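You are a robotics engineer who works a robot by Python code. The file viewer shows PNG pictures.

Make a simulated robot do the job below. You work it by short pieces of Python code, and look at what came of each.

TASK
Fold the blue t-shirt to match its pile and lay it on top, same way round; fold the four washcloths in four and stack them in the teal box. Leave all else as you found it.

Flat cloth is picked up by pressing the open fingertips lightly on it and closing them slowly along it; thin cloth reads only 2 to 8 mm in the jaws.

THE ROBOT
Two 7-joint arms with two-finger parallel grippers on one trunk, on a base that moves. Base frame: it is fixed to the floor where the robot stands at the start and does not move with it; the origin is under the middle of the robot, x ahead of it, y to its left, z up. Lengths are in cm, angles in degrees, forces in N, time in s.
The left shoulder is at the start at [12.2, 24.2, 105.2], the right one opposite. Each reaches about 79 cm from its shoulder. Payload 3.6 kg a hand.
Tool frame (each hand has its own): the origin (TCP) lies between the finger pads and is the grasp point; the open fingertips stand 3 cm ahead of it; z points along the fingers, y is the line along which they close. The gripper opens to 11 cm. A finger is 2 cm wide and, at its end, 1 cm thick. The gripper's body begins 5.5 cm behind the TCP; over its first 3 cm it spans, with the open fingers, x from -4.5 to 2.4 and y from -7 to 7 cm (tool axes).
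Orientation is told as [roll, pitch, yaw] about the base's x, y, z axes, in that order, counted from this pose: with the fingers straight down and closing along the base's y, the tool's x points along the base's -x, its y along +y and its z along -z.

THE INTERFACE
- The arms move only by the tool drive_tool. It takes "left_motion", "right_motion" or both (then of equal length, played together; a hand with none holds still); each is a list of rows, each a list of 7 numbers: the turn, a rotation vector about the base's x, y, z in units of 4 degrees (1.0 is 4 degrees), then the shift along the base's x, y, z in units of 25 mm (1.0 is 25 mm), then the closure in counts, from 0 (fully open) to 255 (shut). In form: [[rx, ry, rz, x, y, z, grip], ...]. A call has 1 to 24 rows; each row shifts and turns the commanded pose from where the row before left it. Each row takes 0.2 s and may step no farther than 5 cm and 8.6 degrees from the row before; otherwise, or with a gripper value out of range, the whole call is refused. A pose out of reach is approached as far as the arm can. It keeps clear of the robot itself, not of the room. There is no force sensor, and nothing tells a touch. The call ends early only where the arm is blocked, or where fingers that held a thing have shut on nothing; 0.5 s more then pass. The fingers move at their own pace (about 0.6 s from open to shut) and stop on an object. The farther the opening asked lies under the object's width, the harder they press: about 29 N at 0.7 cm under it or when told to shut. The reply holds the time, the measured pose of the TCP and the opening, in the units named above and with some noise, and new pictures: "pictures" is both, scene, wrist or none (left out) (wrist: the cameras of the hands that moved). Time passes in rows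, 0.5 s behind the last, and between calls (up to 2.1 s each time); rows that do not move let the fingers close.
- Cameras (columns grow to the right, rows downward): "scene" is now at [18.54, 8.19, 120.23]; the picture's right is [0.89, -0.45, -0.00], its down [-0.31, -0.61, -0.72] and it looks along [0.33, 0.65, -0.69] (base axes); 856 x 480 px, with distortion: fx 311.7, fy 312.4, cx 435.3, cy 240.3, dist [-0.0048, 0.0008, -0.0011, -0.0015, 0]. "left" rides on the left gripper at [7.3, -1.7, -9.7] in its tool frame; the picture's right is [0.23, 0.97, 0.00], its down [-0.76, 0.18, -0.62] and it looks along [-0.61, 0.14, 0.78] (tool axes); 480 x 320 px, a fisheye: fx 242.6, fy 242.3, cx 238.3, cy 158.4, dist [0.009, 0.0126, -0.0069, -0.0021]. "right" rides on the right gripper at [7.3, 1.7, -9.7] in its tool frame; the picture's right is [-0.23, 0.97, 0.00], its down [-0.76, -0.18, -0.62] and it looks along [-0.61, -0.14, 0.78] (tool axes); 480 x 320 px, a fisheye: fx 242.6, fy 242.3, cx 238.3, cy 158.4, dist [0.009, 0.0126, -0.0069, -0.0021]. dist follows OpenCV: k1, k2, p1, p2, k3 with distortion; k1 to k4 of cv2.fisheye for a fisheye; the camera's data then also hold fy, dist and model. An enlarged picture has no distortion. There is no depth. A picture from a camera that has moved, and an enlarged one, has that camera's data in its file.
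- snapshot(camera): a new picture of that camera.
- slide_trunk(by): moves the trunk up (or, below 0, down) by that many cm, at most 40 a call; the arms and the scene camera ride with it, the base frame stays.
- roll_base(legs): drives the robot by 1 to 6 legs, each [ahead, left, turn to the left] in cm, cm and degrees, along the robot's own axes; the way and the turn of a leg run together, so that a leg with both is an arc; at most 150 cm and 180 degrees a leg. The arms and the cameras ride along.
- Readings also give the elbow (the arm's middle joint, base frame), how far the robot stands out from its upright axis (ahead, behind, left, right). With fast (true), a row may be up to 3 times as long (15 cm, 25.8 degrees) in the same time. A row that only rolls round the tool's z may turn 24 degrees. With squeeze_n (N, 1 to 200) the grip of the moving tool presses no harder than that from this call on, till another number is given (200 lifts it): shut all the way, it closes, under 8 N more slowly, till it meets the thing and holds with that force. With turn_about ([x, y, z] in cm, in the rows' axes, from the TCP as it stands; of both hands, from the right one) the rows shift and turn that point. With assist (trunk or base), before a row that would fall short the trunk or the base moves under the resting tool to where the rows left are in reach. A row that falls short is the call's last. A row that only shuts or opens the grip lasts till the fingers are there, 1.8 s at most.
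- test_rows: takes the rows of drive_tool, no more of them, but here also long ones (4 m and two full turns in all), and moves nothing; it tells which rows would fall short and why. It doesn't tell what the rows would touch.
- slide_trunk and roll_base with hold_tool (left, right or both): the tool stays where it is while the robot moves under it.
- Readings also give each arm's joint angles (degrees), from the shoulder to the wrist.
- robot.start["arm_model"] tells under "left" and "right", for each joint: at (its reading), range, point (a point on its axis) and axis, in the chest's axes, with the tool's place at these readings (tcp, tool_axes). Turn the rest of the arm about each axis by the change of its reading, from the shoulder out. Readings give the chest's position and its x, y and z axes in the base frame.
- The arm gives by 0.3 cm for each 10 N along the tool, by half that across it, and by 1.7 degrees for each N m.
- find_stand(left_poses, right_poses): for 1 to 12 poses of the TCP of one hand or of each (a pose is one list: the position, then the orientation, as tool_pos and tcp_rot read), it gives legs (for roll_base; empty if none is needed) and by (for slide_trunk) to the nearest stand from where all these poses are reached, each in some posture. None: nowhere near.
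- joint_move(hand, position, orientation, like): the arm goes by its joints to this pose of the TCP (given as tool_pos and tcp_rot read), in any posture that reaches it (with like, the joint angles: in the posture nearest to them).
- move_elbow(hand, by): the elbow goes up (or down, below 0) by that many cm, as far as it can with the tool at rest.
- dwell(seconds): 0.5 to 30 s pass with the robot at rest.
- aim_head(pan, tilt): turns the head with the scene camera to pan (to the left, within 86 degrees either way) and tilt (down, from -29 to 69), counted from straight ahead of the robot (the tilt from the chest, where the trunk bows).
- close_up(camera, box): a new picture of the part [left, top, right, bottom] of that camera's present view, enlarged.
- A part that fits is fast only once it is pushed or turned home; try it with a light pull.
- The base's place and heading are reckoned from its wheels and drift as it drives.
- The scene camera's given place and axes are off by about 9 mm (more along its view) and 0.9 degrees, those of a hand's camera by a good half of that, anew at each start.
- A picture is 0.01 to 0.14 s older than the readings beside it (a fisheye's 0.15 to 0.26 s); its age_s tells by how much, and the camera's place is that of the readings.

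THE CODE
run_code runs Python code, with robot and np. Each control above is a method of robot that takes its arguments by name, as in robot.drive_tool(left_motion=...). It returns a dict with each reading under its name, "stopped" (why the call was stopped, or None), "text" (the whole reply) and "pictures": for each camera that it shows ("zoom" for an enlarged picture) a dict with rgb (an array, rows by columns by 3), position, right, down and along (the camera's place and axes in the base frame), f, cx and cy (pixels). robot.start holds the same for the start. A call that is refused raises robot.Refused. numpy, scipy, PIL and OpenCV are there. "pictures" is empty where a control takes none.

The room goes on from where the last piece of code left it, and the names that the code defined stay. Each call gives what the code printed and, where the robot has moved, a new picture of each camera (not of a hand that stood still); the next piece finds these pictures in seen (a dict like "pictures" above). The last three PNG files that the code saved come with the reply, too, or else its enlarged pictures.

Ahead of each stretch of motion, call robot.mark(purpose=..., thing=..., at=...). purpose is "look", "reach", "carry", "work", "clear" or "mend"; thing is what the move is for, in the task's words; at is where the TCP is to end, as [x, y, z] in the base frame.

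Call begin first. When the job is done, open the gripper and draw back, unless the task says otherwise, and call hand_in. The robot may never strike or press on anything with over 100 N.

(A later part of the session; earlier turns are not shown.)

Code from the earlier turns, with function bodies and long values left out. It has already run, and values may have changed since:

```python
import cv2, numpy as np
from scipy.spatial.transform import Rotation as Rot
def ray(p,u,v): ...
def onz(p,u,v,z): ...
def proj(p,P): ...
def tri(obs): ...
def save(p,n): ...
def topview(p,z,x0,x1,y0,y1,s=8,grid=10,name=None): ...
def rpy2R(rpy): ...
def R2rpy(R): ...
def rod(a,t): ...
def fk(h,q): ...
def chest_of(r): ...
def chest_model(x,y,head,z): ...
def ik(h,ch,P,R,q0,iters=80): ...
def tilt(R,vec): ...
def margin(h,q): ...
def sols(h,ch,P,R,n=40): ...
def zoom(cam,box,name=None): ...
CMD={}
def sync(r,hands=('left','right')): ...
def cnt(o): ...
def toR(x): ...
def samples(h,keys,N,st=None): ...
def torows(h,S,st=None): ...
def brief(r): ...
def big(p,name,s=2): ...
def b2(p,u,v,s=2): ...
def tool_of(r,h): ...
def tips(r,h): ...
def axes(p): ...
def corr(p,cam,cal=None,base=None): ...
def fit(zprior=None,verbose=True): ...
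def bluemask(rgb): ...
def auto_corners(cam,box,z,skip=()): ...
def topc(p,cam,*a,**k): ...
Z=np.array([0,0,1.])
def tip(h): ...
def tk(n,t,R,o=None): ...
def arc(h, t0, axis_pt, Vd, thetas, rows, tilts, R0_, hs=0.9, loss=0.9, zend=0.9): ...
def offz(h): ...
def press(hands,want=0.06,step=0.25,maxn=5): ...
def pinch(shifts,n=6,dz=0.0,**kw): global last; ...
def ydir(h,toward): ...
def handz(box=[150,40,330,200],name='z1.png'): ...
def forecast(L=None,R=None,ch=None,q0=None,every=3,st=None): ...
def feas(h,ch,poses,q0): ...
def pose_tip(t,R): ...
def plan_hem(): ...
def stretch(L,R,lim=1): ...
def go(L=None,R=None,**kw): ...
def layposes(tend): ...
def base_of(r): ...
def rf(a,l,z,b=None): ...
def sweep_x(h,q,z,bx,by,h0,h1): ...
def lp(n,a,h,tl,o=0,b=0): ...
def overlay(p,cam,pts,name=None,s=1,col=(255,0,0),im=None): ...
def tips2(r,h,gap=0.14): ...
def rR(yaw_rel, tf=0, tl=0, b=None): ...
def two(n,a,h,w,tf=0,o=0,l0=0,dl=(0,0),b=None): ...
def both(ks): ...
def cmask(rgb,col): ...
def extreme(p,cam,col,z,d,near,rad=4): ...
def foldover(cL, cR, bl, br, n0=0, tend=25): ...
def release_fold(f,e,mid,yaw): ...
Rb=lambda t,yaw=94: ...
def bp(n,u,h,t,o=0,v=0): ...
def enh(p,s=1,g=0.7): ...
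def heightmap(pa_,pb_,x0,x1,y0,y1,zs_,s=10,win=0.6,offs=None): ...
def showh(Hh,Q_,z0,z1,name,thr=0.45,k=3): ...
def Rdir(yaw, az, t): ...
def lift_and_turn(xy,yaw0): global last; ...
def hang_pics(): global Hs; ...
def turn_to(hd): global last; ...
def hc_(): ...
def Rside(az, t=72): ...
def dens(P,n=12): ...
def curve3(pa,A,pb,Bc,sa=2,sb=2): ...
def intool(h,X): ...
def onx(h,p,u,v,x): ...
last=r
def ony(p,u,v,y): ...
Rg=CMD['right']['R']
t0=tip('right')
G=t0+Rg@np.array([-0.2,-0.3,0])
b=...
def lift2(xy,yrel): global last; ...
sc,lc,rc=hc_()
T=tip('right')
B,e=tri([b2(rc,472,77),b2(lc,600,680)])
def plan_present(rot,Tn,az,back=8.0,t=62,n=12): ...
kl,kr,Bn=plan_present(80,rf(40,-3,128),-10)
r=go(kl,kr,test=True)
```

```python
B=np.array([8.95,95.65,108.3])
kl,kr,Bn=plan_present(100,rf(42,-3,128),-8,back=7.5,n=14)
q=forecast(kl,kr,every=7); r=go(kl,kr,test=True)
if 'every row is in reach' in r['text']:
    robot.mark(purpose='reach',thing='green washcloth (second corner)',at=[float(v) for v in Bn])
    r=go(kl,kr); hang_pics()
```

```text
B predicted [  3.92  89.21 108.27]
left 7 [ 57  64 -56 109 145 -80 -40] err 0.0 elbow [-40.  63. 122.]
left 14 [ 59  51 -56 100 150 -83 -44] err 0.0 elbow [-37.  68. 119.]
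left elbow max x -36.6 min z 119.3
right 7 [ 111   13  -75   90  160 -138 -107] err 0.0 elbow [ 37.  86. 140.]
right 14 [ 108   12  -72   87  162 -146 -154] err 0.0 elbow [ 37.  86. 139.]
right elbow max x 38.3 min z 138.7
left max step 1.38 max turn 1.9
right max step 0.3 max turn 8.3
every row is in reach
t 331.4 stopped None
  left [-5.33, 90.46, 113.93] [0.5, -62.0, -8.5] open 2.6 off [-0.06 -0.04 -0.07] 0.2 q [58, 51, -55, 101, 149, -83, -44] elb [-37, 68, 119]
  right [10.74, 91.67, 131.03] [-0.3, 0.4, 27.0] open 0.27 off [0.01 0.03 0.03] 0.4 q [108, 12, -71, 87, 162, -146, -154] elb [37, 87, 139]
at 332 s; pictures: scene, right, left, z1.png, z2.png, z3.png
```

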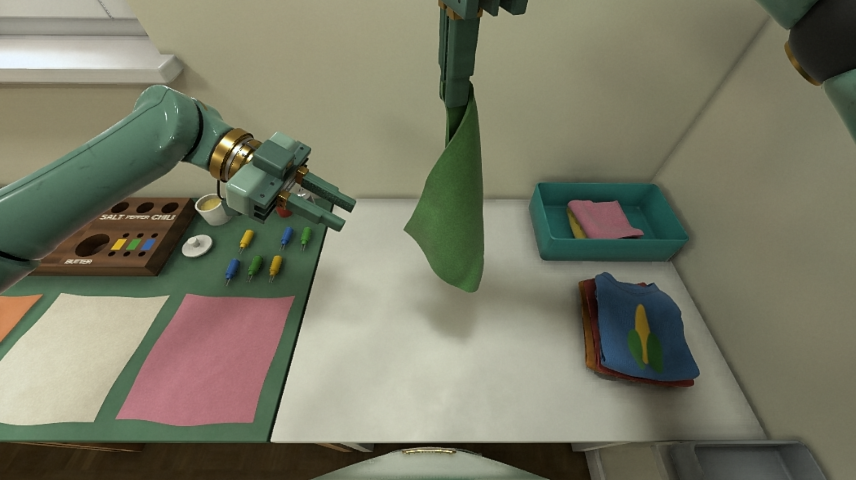

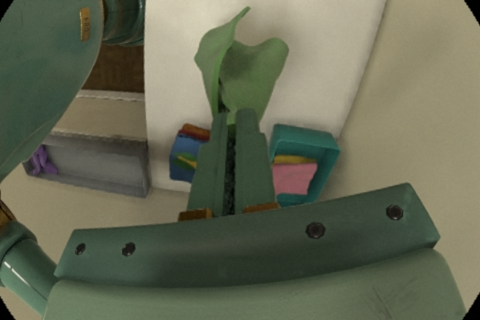

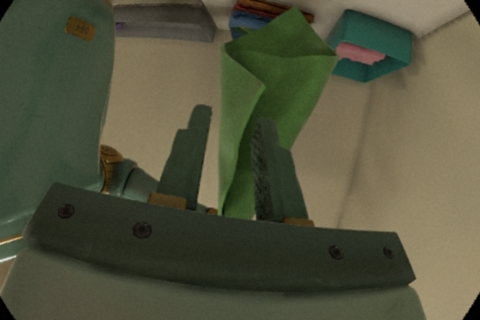

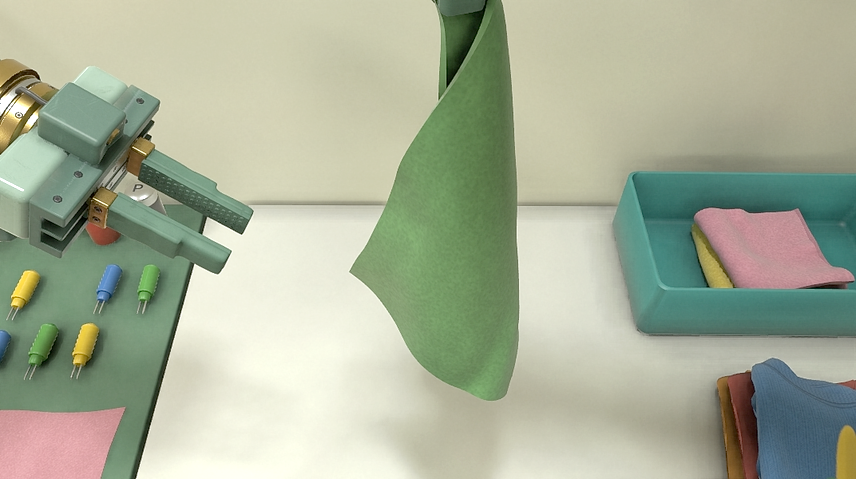

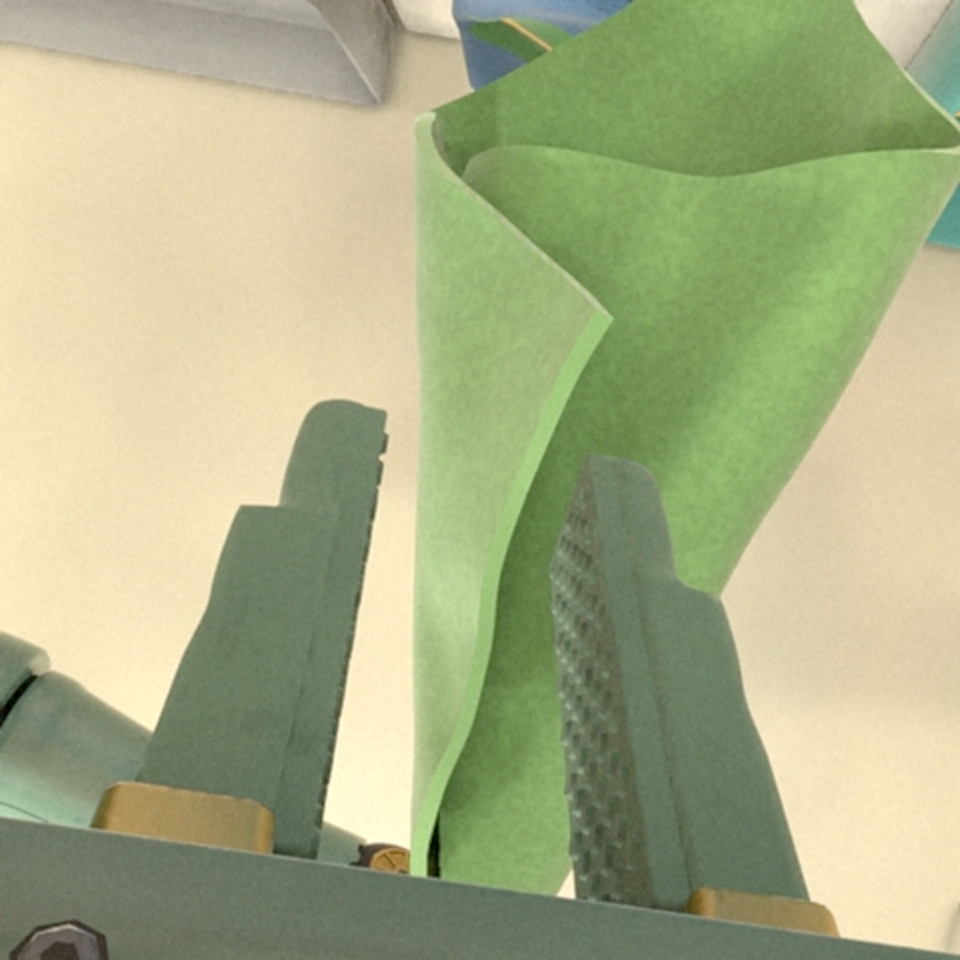

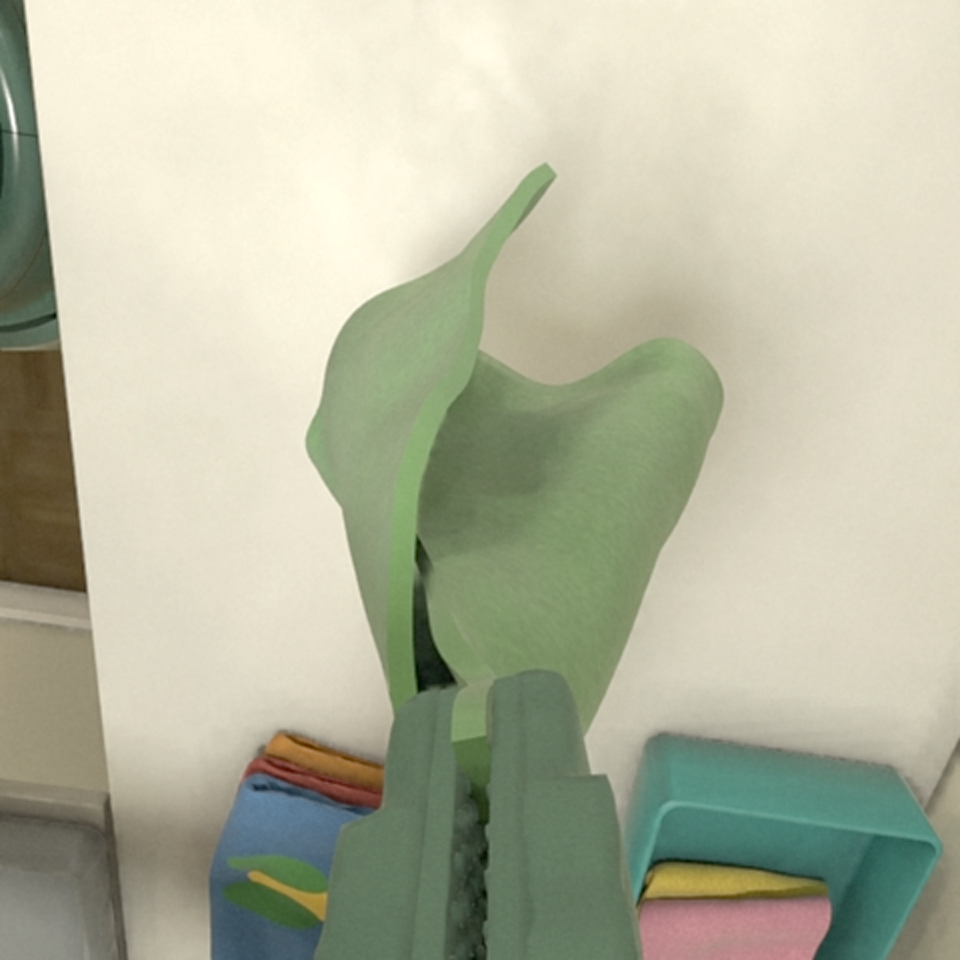

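```python
sc,lc,rc=hc_(); print(tri([(sc,350,271),b2(lc,605,314),b2(rc,551,169)]))
hang_pics()
```

```text
(array([  4.88,  91.45, 108.51]), [0.49, 0.16, 0.4])
at 333 s; pictures: z1.png, z2.png, z3.png
```

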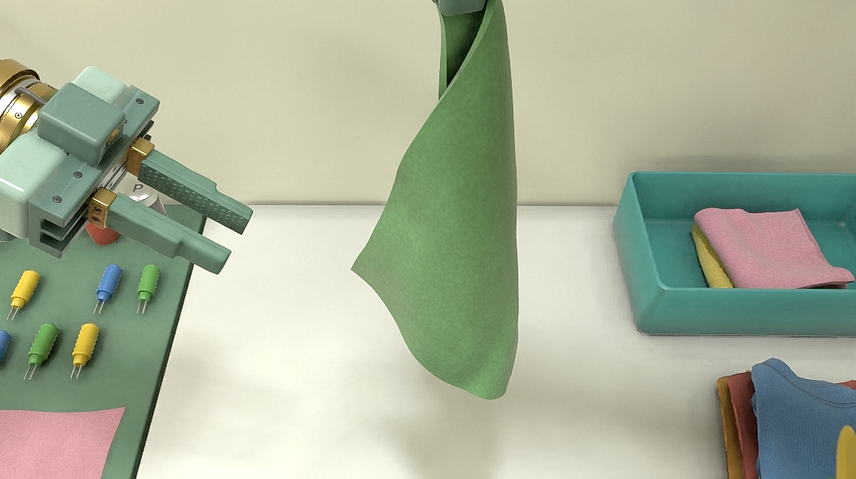

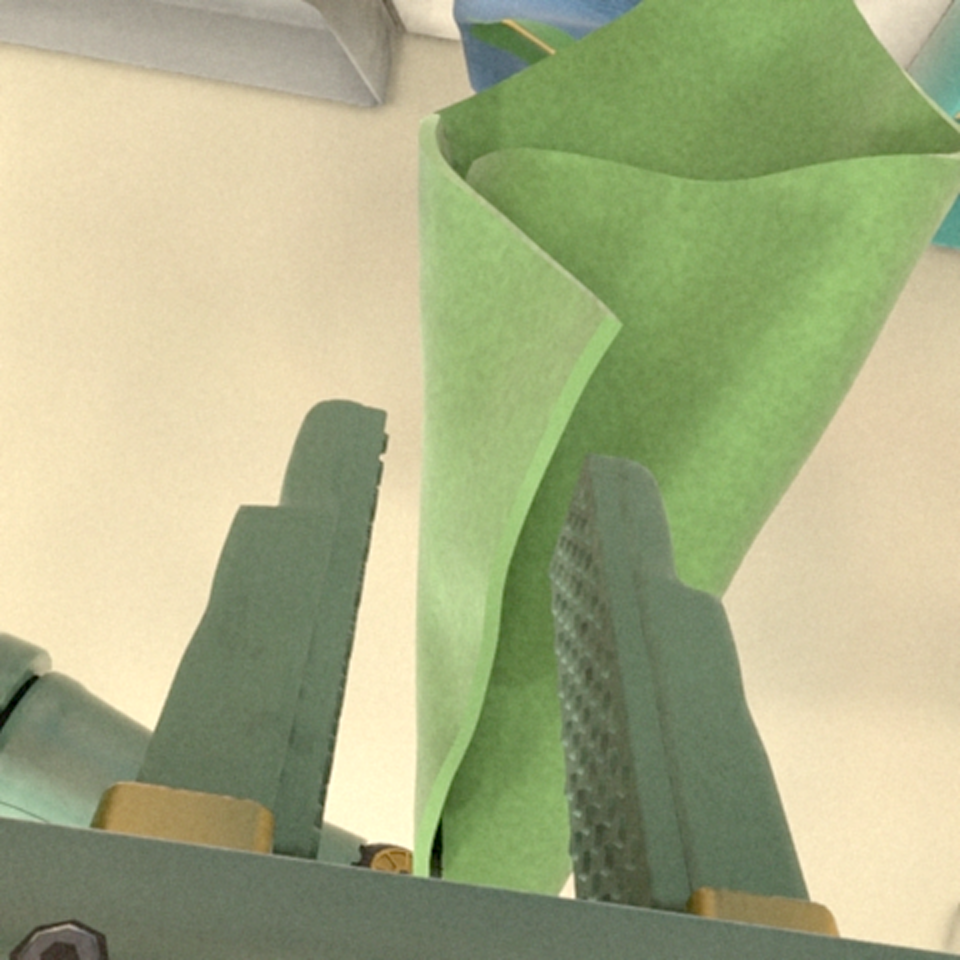

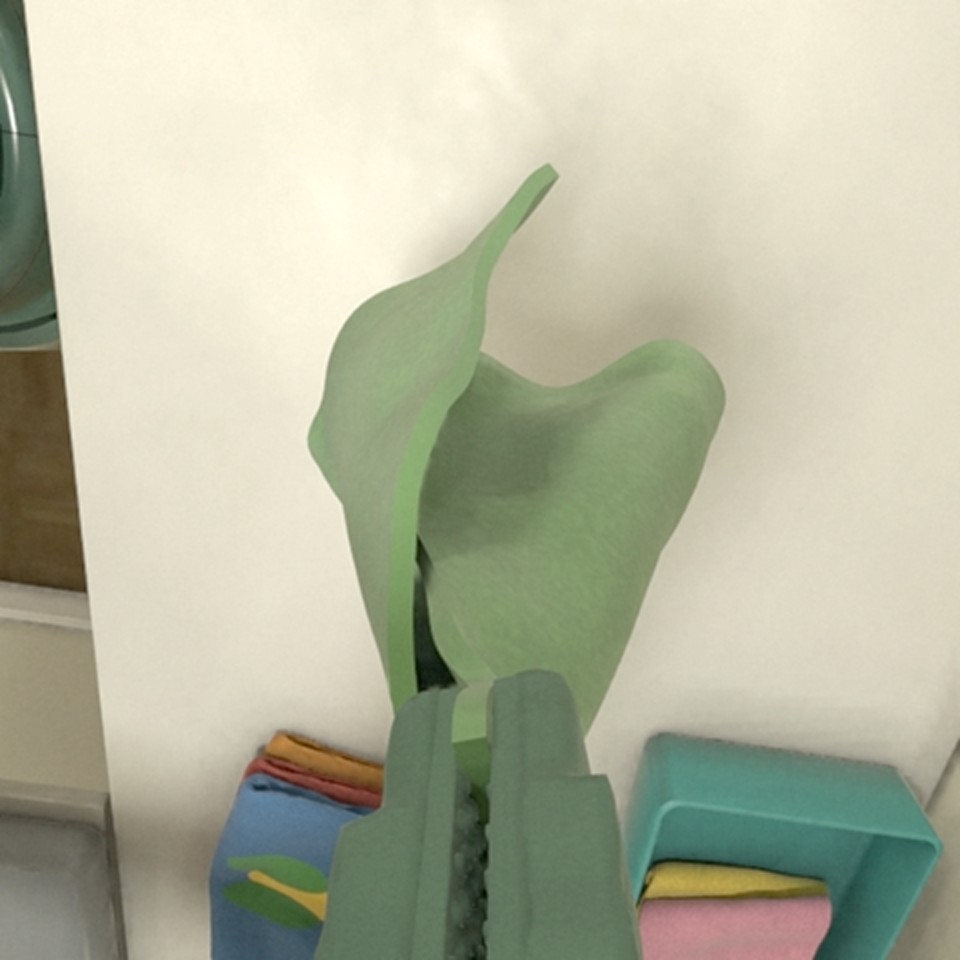

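```python
sc,lc,rc=hc_(); B,e=tri([(sc,351,269),b2(lc,614,320),b2(rc,553,170)]); print(B,e)
print('upper'); EU=curve3(sc,[(351,268),(362,252),(375,228),(390,198)],lc,[(614,320),(572,385),(530,475),(500,575),(490,660),(465,740)],1,2)
print('lower'); EL=curve3(sc,[(352,270),(368,284),(382,300),(400,335)],lc,[(614,318),(580,280),(520,232),(465,185),(435,145),(428,118)],1,2)
print('right cam', [np.round(onz(*b2(rc,u,v),z),1) for u,v,z in [(553,170,108.5),(510,222,110),(480,275,112)]])
```

```text
[  4.92  91.59 108.56] [0.47, 0.23, 0.37]
upper
(351, 268) [  4.5  91.6 108.6] 0.23 0
(362, 252) [  5.5  91.  110.7] 0.01 16
(375, 228) [  6.6  90.5 113.7] 0.02 32
(390, 198) [  7.7  90.5 116.5] 0.03 47
lower
(352, 270) [  4.6  91.3 108.4] 0.02 6
(368, 284) [  5.8  90.7 107.7] 0.02 14
(382, 300) [  6.9  89.8 107.1] 0.01 21
(400, 335) [  8.4  87.8 105.7] 0.0 36
right cam [array([  5.3,  91.7, 108.5]), array([  6.5,  90.8, 110. ]), array([  7.5,  90.3, 112. ])]
at 333 s; pictures: none, as the robot has not moved
```

```python
B=np.array([4.85,91.55,108.55]); Rg=Rside(-30,62); d=Rg[:,2]; n=np.cross(d,np.cross(Z,d)); n/=np.linalg.norm(n)
T=B+2.0*d+0.95*n+np.array([-0.05,-0.1,0]); print(T,n)
kl=[tk(4,T-4.6*d,Rg,2.4),tk(8,T,Rg,2.4)]
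q=forecast(kl,None,every=4); r=go(kl,None,test=True)
if 'every row is in reach' in r['text']:
    r=go(kl,None)
    Hs=dict(scene=zoom('scene',[350,180,470,280]),left=zoom('left',[140,30,330,230]),right=zoom('right',[200,0,320,100]))
    save(enh(Hs['scene']),'z1.png'); save(enh(Hs['left'],2),'z2.png'); save(enh(Hs['right'],2),'z3.png')
```

```text
[  6.72  90.34 108.45] [ 0.41 -0.23  0.88]
left 4 [  68   29  -64   75  162 -109  -48] err 0.0 elbow [-27.  77. 119.]
left 8 [  64   27  -64   80  155 -101  -49] err 0.0 elbow [-27.  76. 117.]
left elbow max x -26.6 min z 117.2
left max step 2.42 max turn 6.5
every row is in reach
t 334.9 stopped None
  left [4.41, 91.62, 109.84] [0.5, -61.9, -30.6] open 2.6 off [-0.01 -0.05 -0.02] 0.3 q [64, 27, -63, 80, 154, -102, -48] elb [-27, 76, 117]
  right [10.76, 91.68, 131.03] [-0.3, 0.4, 27.0] open 0.27 off [0.03 0.04 0.03] 0.4 q [108, 12, -71, 87, 162, -146, -154] elb [37, 87, 139]
at 335 s; pictures: scene, left, z1.png, z2.png, z3.png
```

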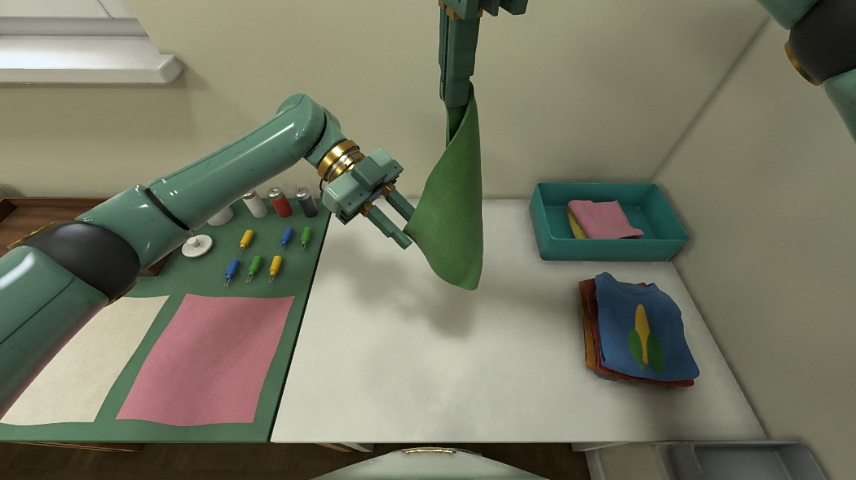

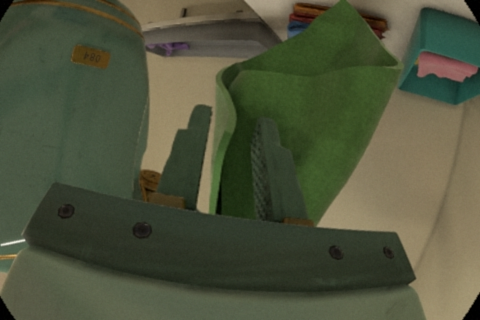

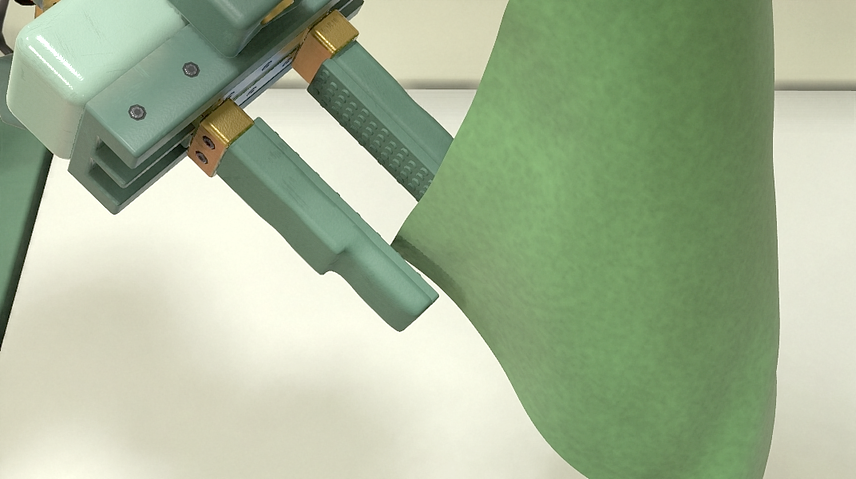

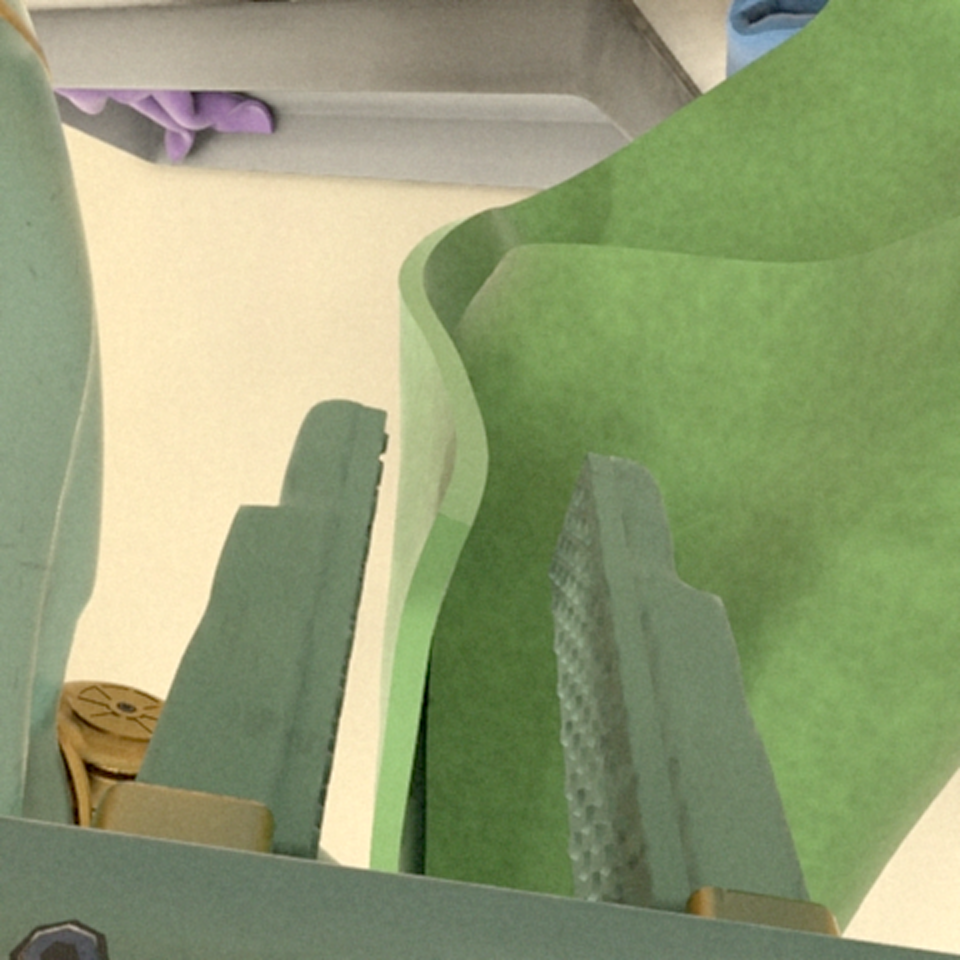

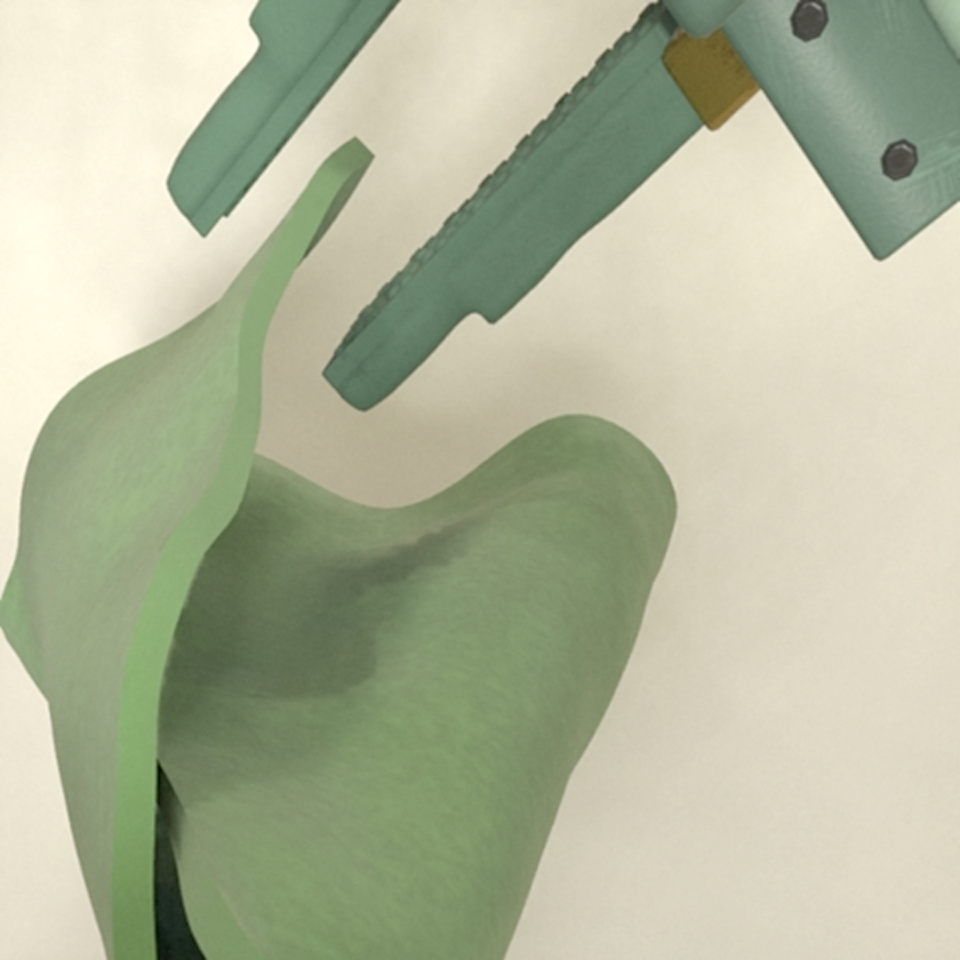

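```python
sc,lc,rc=hc_(); X,e=tri([(sc,392,244),b2(lc,456,518),b2(rc,365,147)]); print(X,e,intool('left',X))
for x in (0.7,1.0,1.3): print(onx('left',*b2(lc,456,518),x))
X=tri([(sc,392,244),b2(lc,456,518)])[0]; print(intool('left',X))
ct=intool('left',tri([(sc,392,244),b2(lc,456,518),b2(rc,365,147)])[0])
sh=CMD['left']['R']@np.array([np.clip(ct[0]-1.0,-0.4,0.4),np.clip(ct[1],-0.4,0.4),np.clip(ct[2]-1.0,-0.3,0.5)]); print(sh)
r=pinch({'left':sh},n=3)
Hs=dict(scene=zoom('scene',[350,180,470,280]),left=zoom('left',[140,30,330,230]),right=zoom('right',[200,0,320,100]))
save(enh(Hs['scene']),'z1.png'); save(enh(Hs['left'],2),'z2.png'); save(enh(Hs['right'],2),'z3.png')
```

```text
[  4.81  91.03 108.7 ] [0.34, 0.07, 0.37] [ 0.7  -0.31  1.11]
[ 0.7  -0.37  1.03]
[ 1.   -0.41  0.53]
[ 1.3  -0.45  0.03]
[ 0.82 -0.48  0.95]
[ 0.05 -0.39  0.21]
t 336.6 stopped None
  left [4.41, 91.23, 109.98] [0.3, -62.0, -30.4] open 0.27 off [-0.06 -0.05 -0.09] 0.2 q [64, 28, -64, 82, 155, -100, -49] elb [-27, 76, 117]
  right [10.75, 91.67, 131.03] [-0.3, 0.4, 27.0] open 0.27 off [0.02 0.03 0.03] 0.4 q [108, 12, -71, 87, 162, -146, -154] elb [37, 87, 139]
at 337 s; pictures: scene, left, z1.png, z2.png, z3.png
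```

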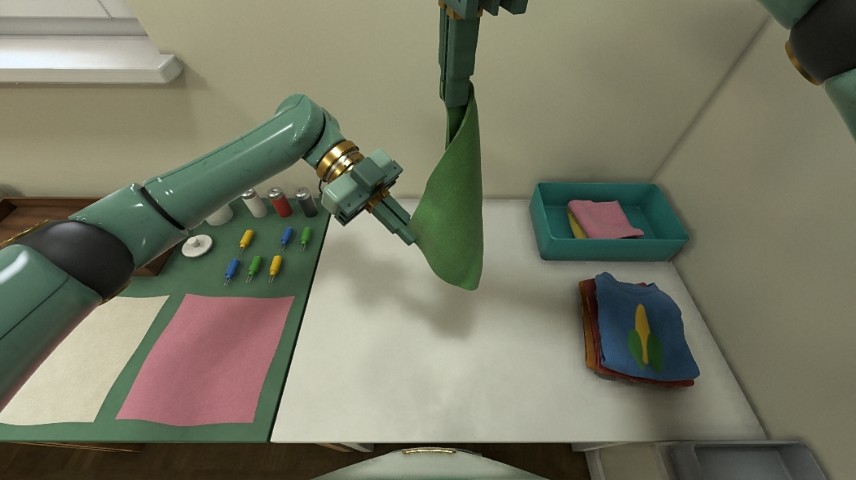

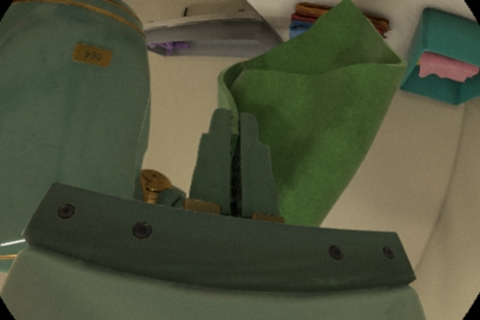

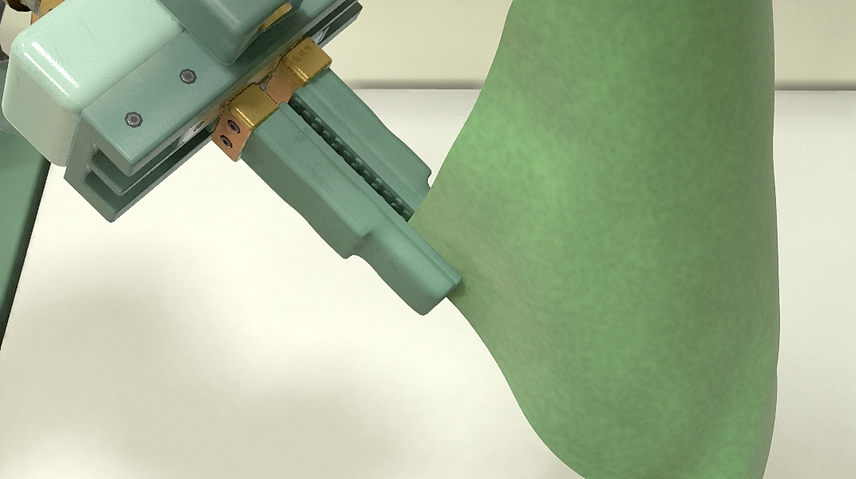

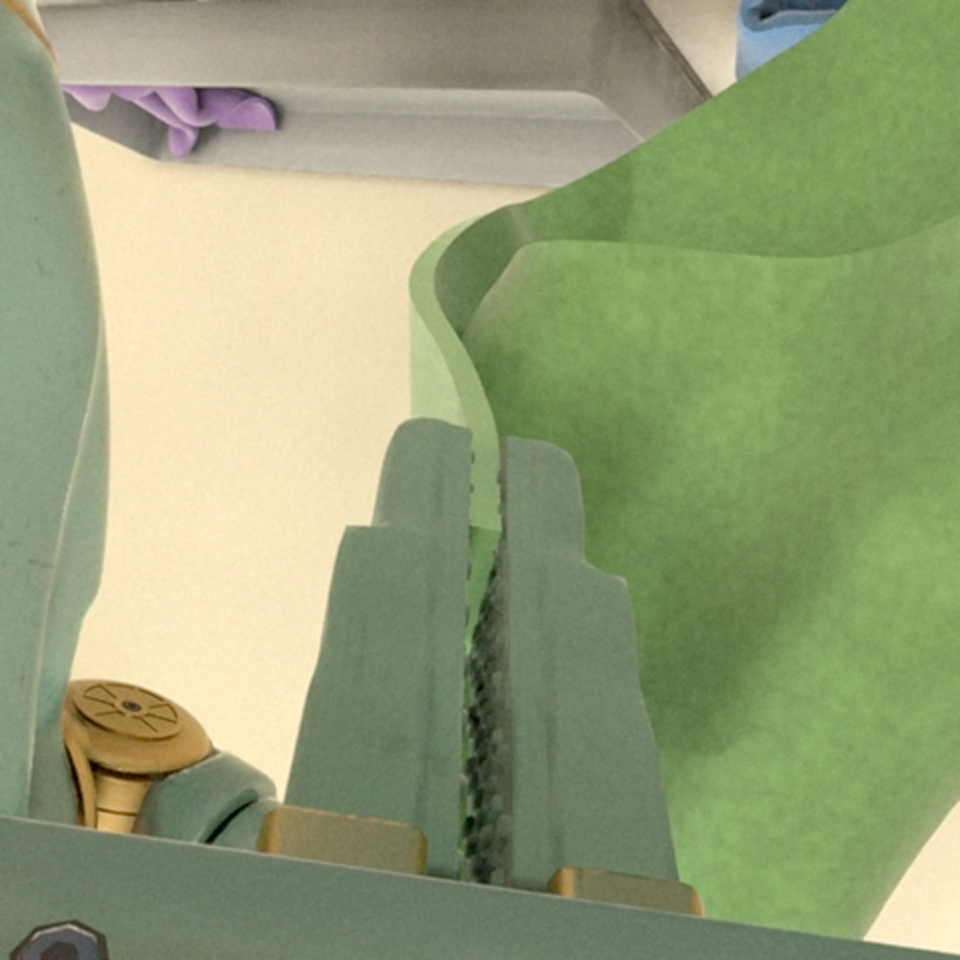

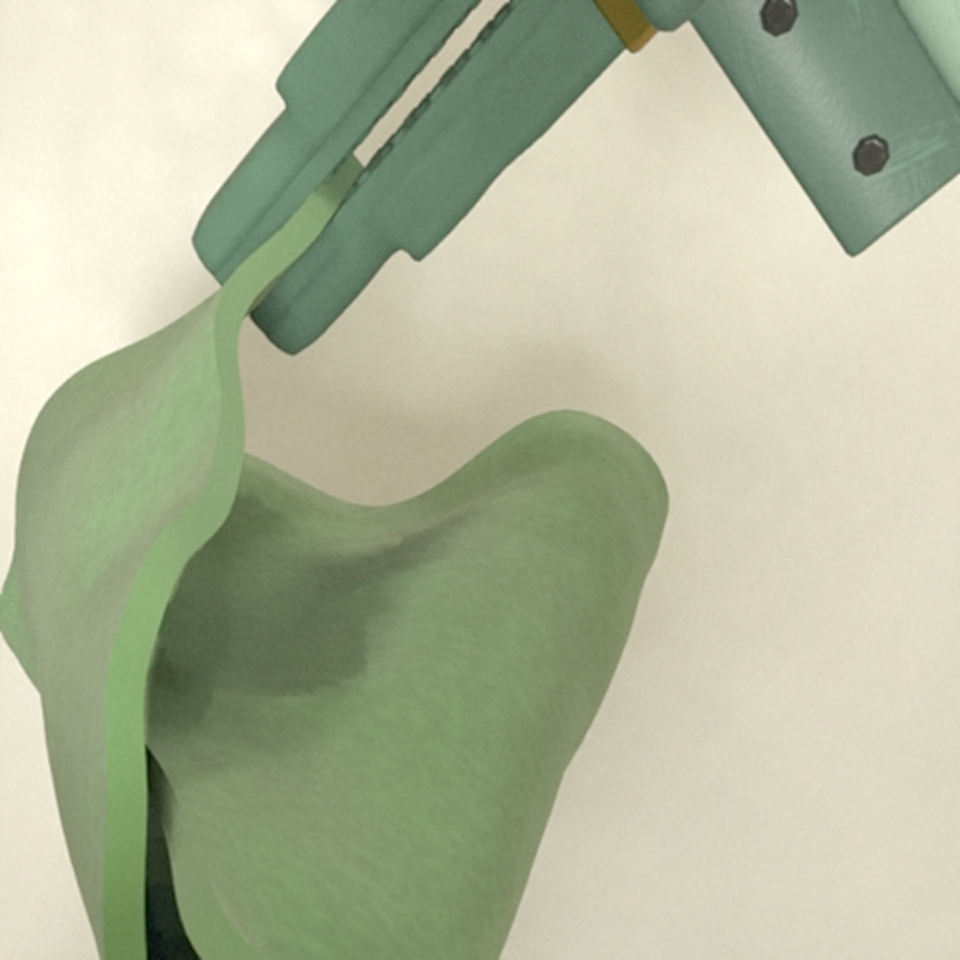

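```python
kl=[tk(12,rf(43,6,108.5),rR(-100,0,-36),0),tk(24,rf(48,11,110),rR(-90),0)]
kr=[tk(8,rf(43,-5,124),rR(224),0),tk(16,rf(45,-7.5,118),rR(157),0),tk(24,rf(48,-11,110),rR(90),0)]
q=forecast(kl,kr,every=8); r=go(kl,kr,test=True)
if 'every row is in reach' in r['text']:
    robot.mark(purpose='work',thing='green washcloth (spread by two corners)',at=[float(v) for v in rf(48,11,113)])
    r=go(kl,kr)
    Hs=dict(scene=zoom('scene',[320,150,560,380]),left=zoom('left',[140,30,330,230]),right=zoom('right',[140,30,330,230]))
    save(enh(Hs['scene']),'z1.png'); save(enh(Hs['left'],2),'z2.png'); save(enh(Hs['right'],2),'z3.png')
```

```text
left 8 [ 67  39 -66 101 130 -84 -31] err 0.0 elbow [-32.  74. 120.]
left 16 [ 81  39 -76 107 119 -92  -3] err 0.0 elbow [-32.  75. 125.]
left 24 [  95   28  -89   94  128 -112   12] err 0.0 elbow [-27.  79. 131.]
left elbow max x -27.2 min z 117.3
right 8 [ 113   18  -87   92  151 -122 -107] err 0.0 elbow [ 40.  86. 141.]
right 16 [ 118   22 -104   94  143 -101  -57] err 0.0 elbow [ 42.  85. 142.]
right 24 [ 118   21 -121   93  137  -81   -6] err 0.0 elbow [ 42.  85. 141.]
right elbow max x 42.3 min z 138.9
left max step 0.62 max turn 3.3
right max step 1.32 max turn 8.4
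every row is in reach
t 343.0 stopped None
  left [-3.82, 96.19, 112.9] [0.0, 0.1, 5.7] open 0.27 off [-0.03 -0.05 -0.1 ] 0.1 q [95, 28, -89, 94, 128, -112, 12] elb [-27, 79, 131]
  right [18.09, 98.38, 113.01] [0.0, 0.0, -174.4] open 0.27 off [-0.01 -0.    0.01] 0.0 q [119, 21, -122, 93, 137, -80, -7] elb [42, 85, 142]
at 343 s; pictures: scene, right, left, z1.png, z2.png, z3.png
```

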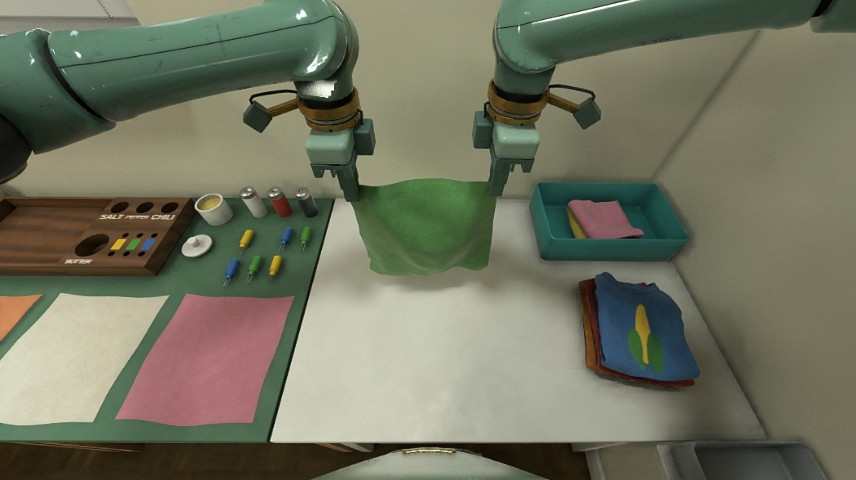

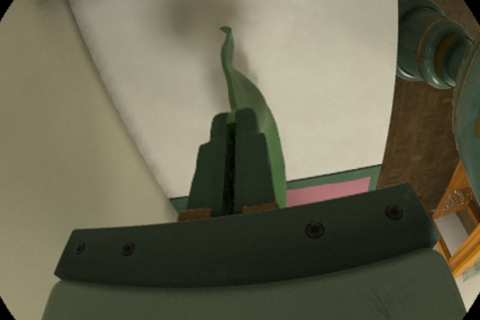

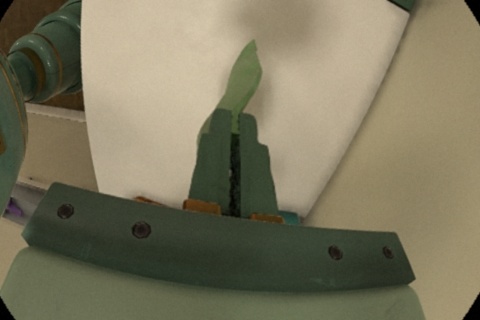

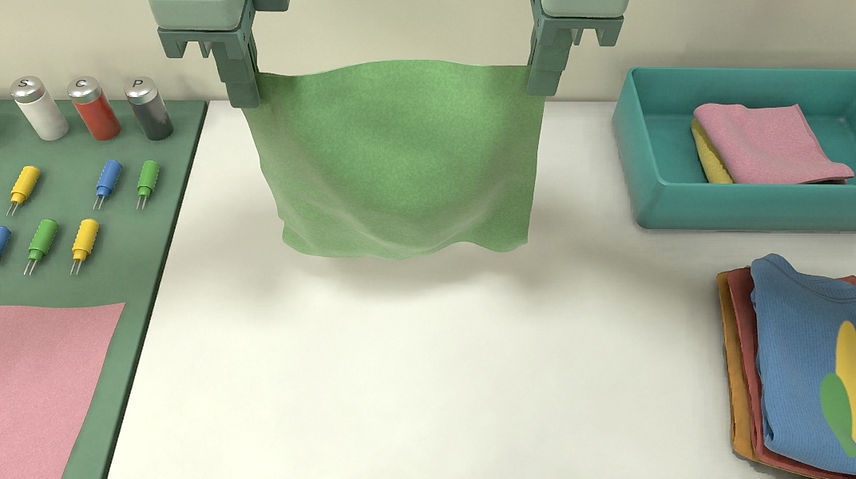

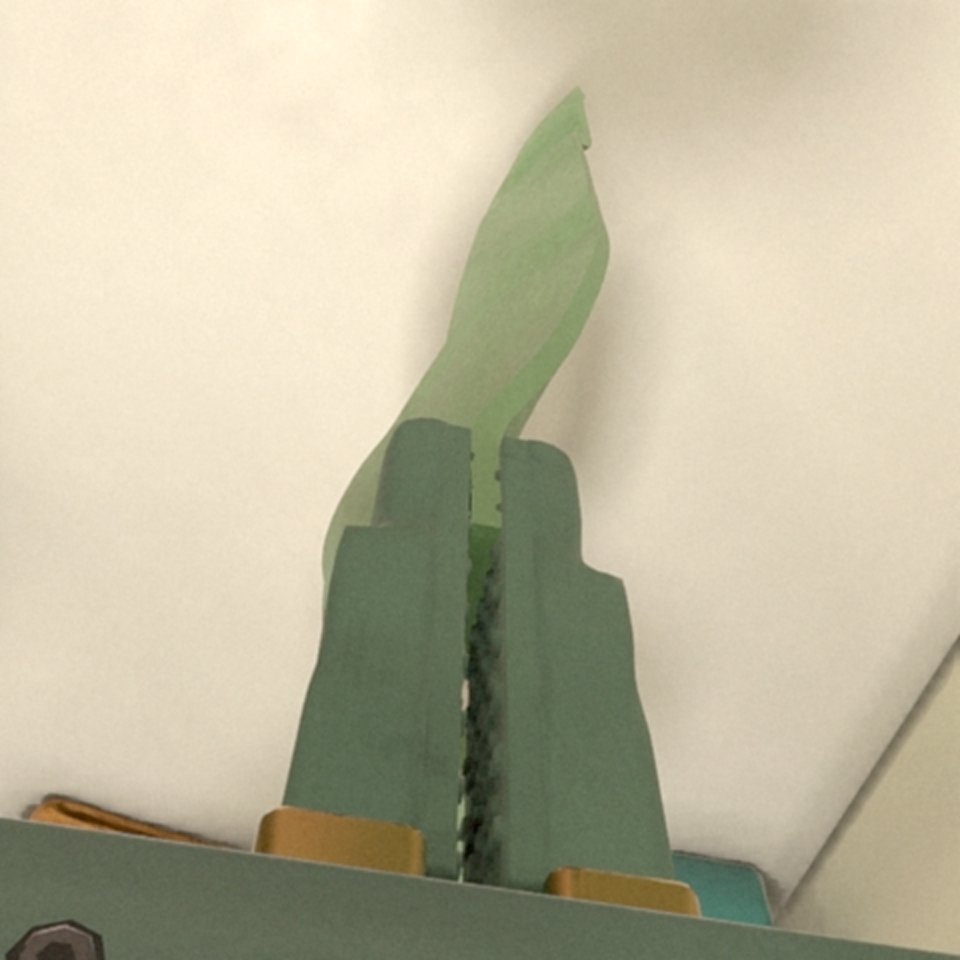

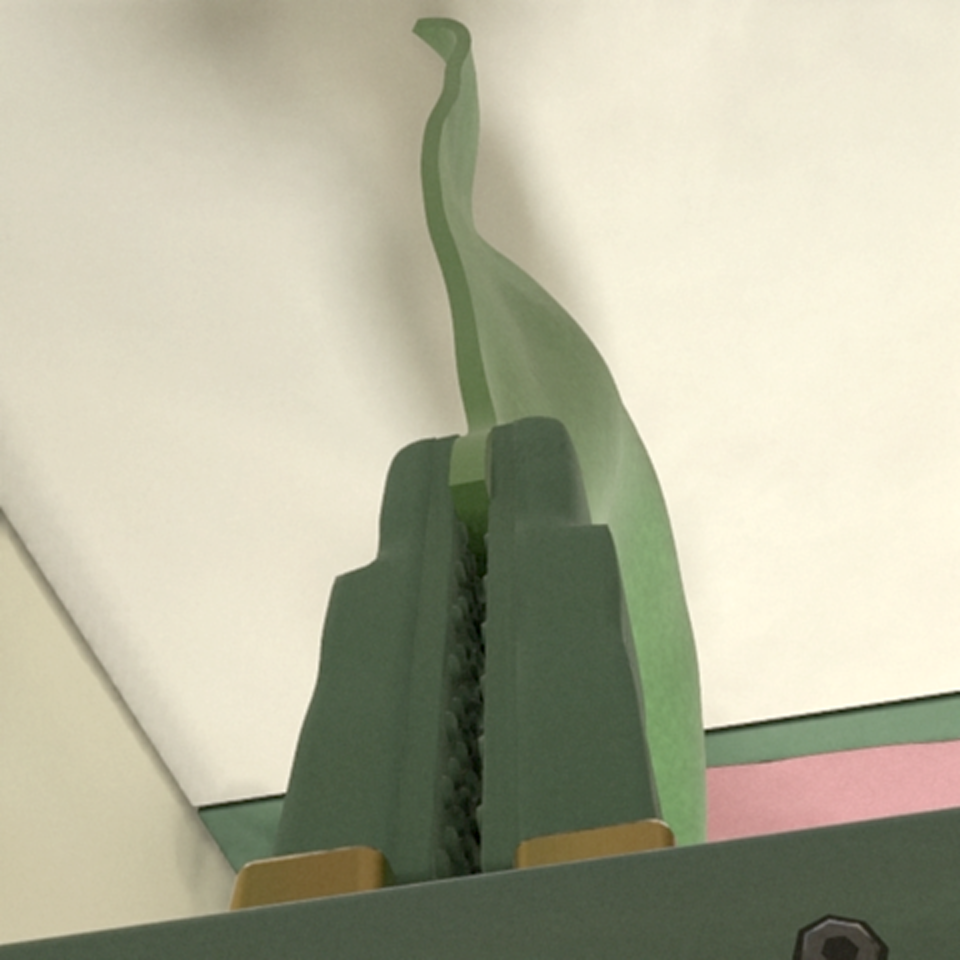

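```python
w=25.3
kl,kr=both([two(4,48,28.5,w),two(6,45.5,25.3,w),two(9,39.5,20,w),two(12,33,15,w),two(15,28.5,11.5,w)])
q=forecast(kl,kr,every=5); r=go(kl,kr,test=True)
if 'every row is in reach' in r['text'] and q['right'][2]>-140:
    robot.mark(purpose='work',thing='green washcloth (lay it out on the table)',at=[float(v) for v in rf(28.5,w/2,94.8)])
    r=go(kl,kr)
    a=zoom('left',[240,20,440,220]); b=zoom('right',[40,20,240,220]); s=zoom('scene',[300,230,580,440])
    save(enh(s),'z1.png'); save(enh(a,2),'z2.png'); save(enh(b,2),'z3.png')
```

```text
left 5 [  92   32  -89   97  124 -110   11] err 0.0 elbow [-29.  78. 129.]
left 10 [  81   38  -94  118  107 -102   23] err 0.0 elbow [-31.  76. 124.]
left 15 [  70   39 -101  129   89  -99   35] err 0.0 elbow [-32.  74. 119.]
left elbow max x -27.4 min z 119.2
right 5 [ 117   23 -124   97  132  -77   -6] err 0.0 elbow [ 43.  85. 140.]
right 10 [ 112   24 -132  117  107  -61   13] err 0.0 elbow [ 44.  86. 138.]
right 15 [ 102   20 -138  128   82  -59   39] err 0.0 elbow [ 42.  87. 133.]
right elbow max x 44.0 min z 132.6
left max step 2.85 max turn 0.0
right max step 2.85 max turn 0.0
every row is in reach
t 348.7 stopped None
  left [-3.52, 76.53, 94.72] [0.0, -0.1, 5.7] open 0.27 off [ 0.01 -0.14 -0.08] 0.1 q [70, 39, -102, 129, 89, -98, 35] elb [-32, 74, 119]
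  right [21.59, 79.02, 94.52] [-0.2, -0.4, -174.4] open 0.27 off [-0.06 -0.12  0.12] 0.4 q [95, 27, -129, 128, 84, -70, 38] elb [45, 86, 129]
at 349 s; pictures: scene, right, left, z1.png, z2.png, z3.png
```

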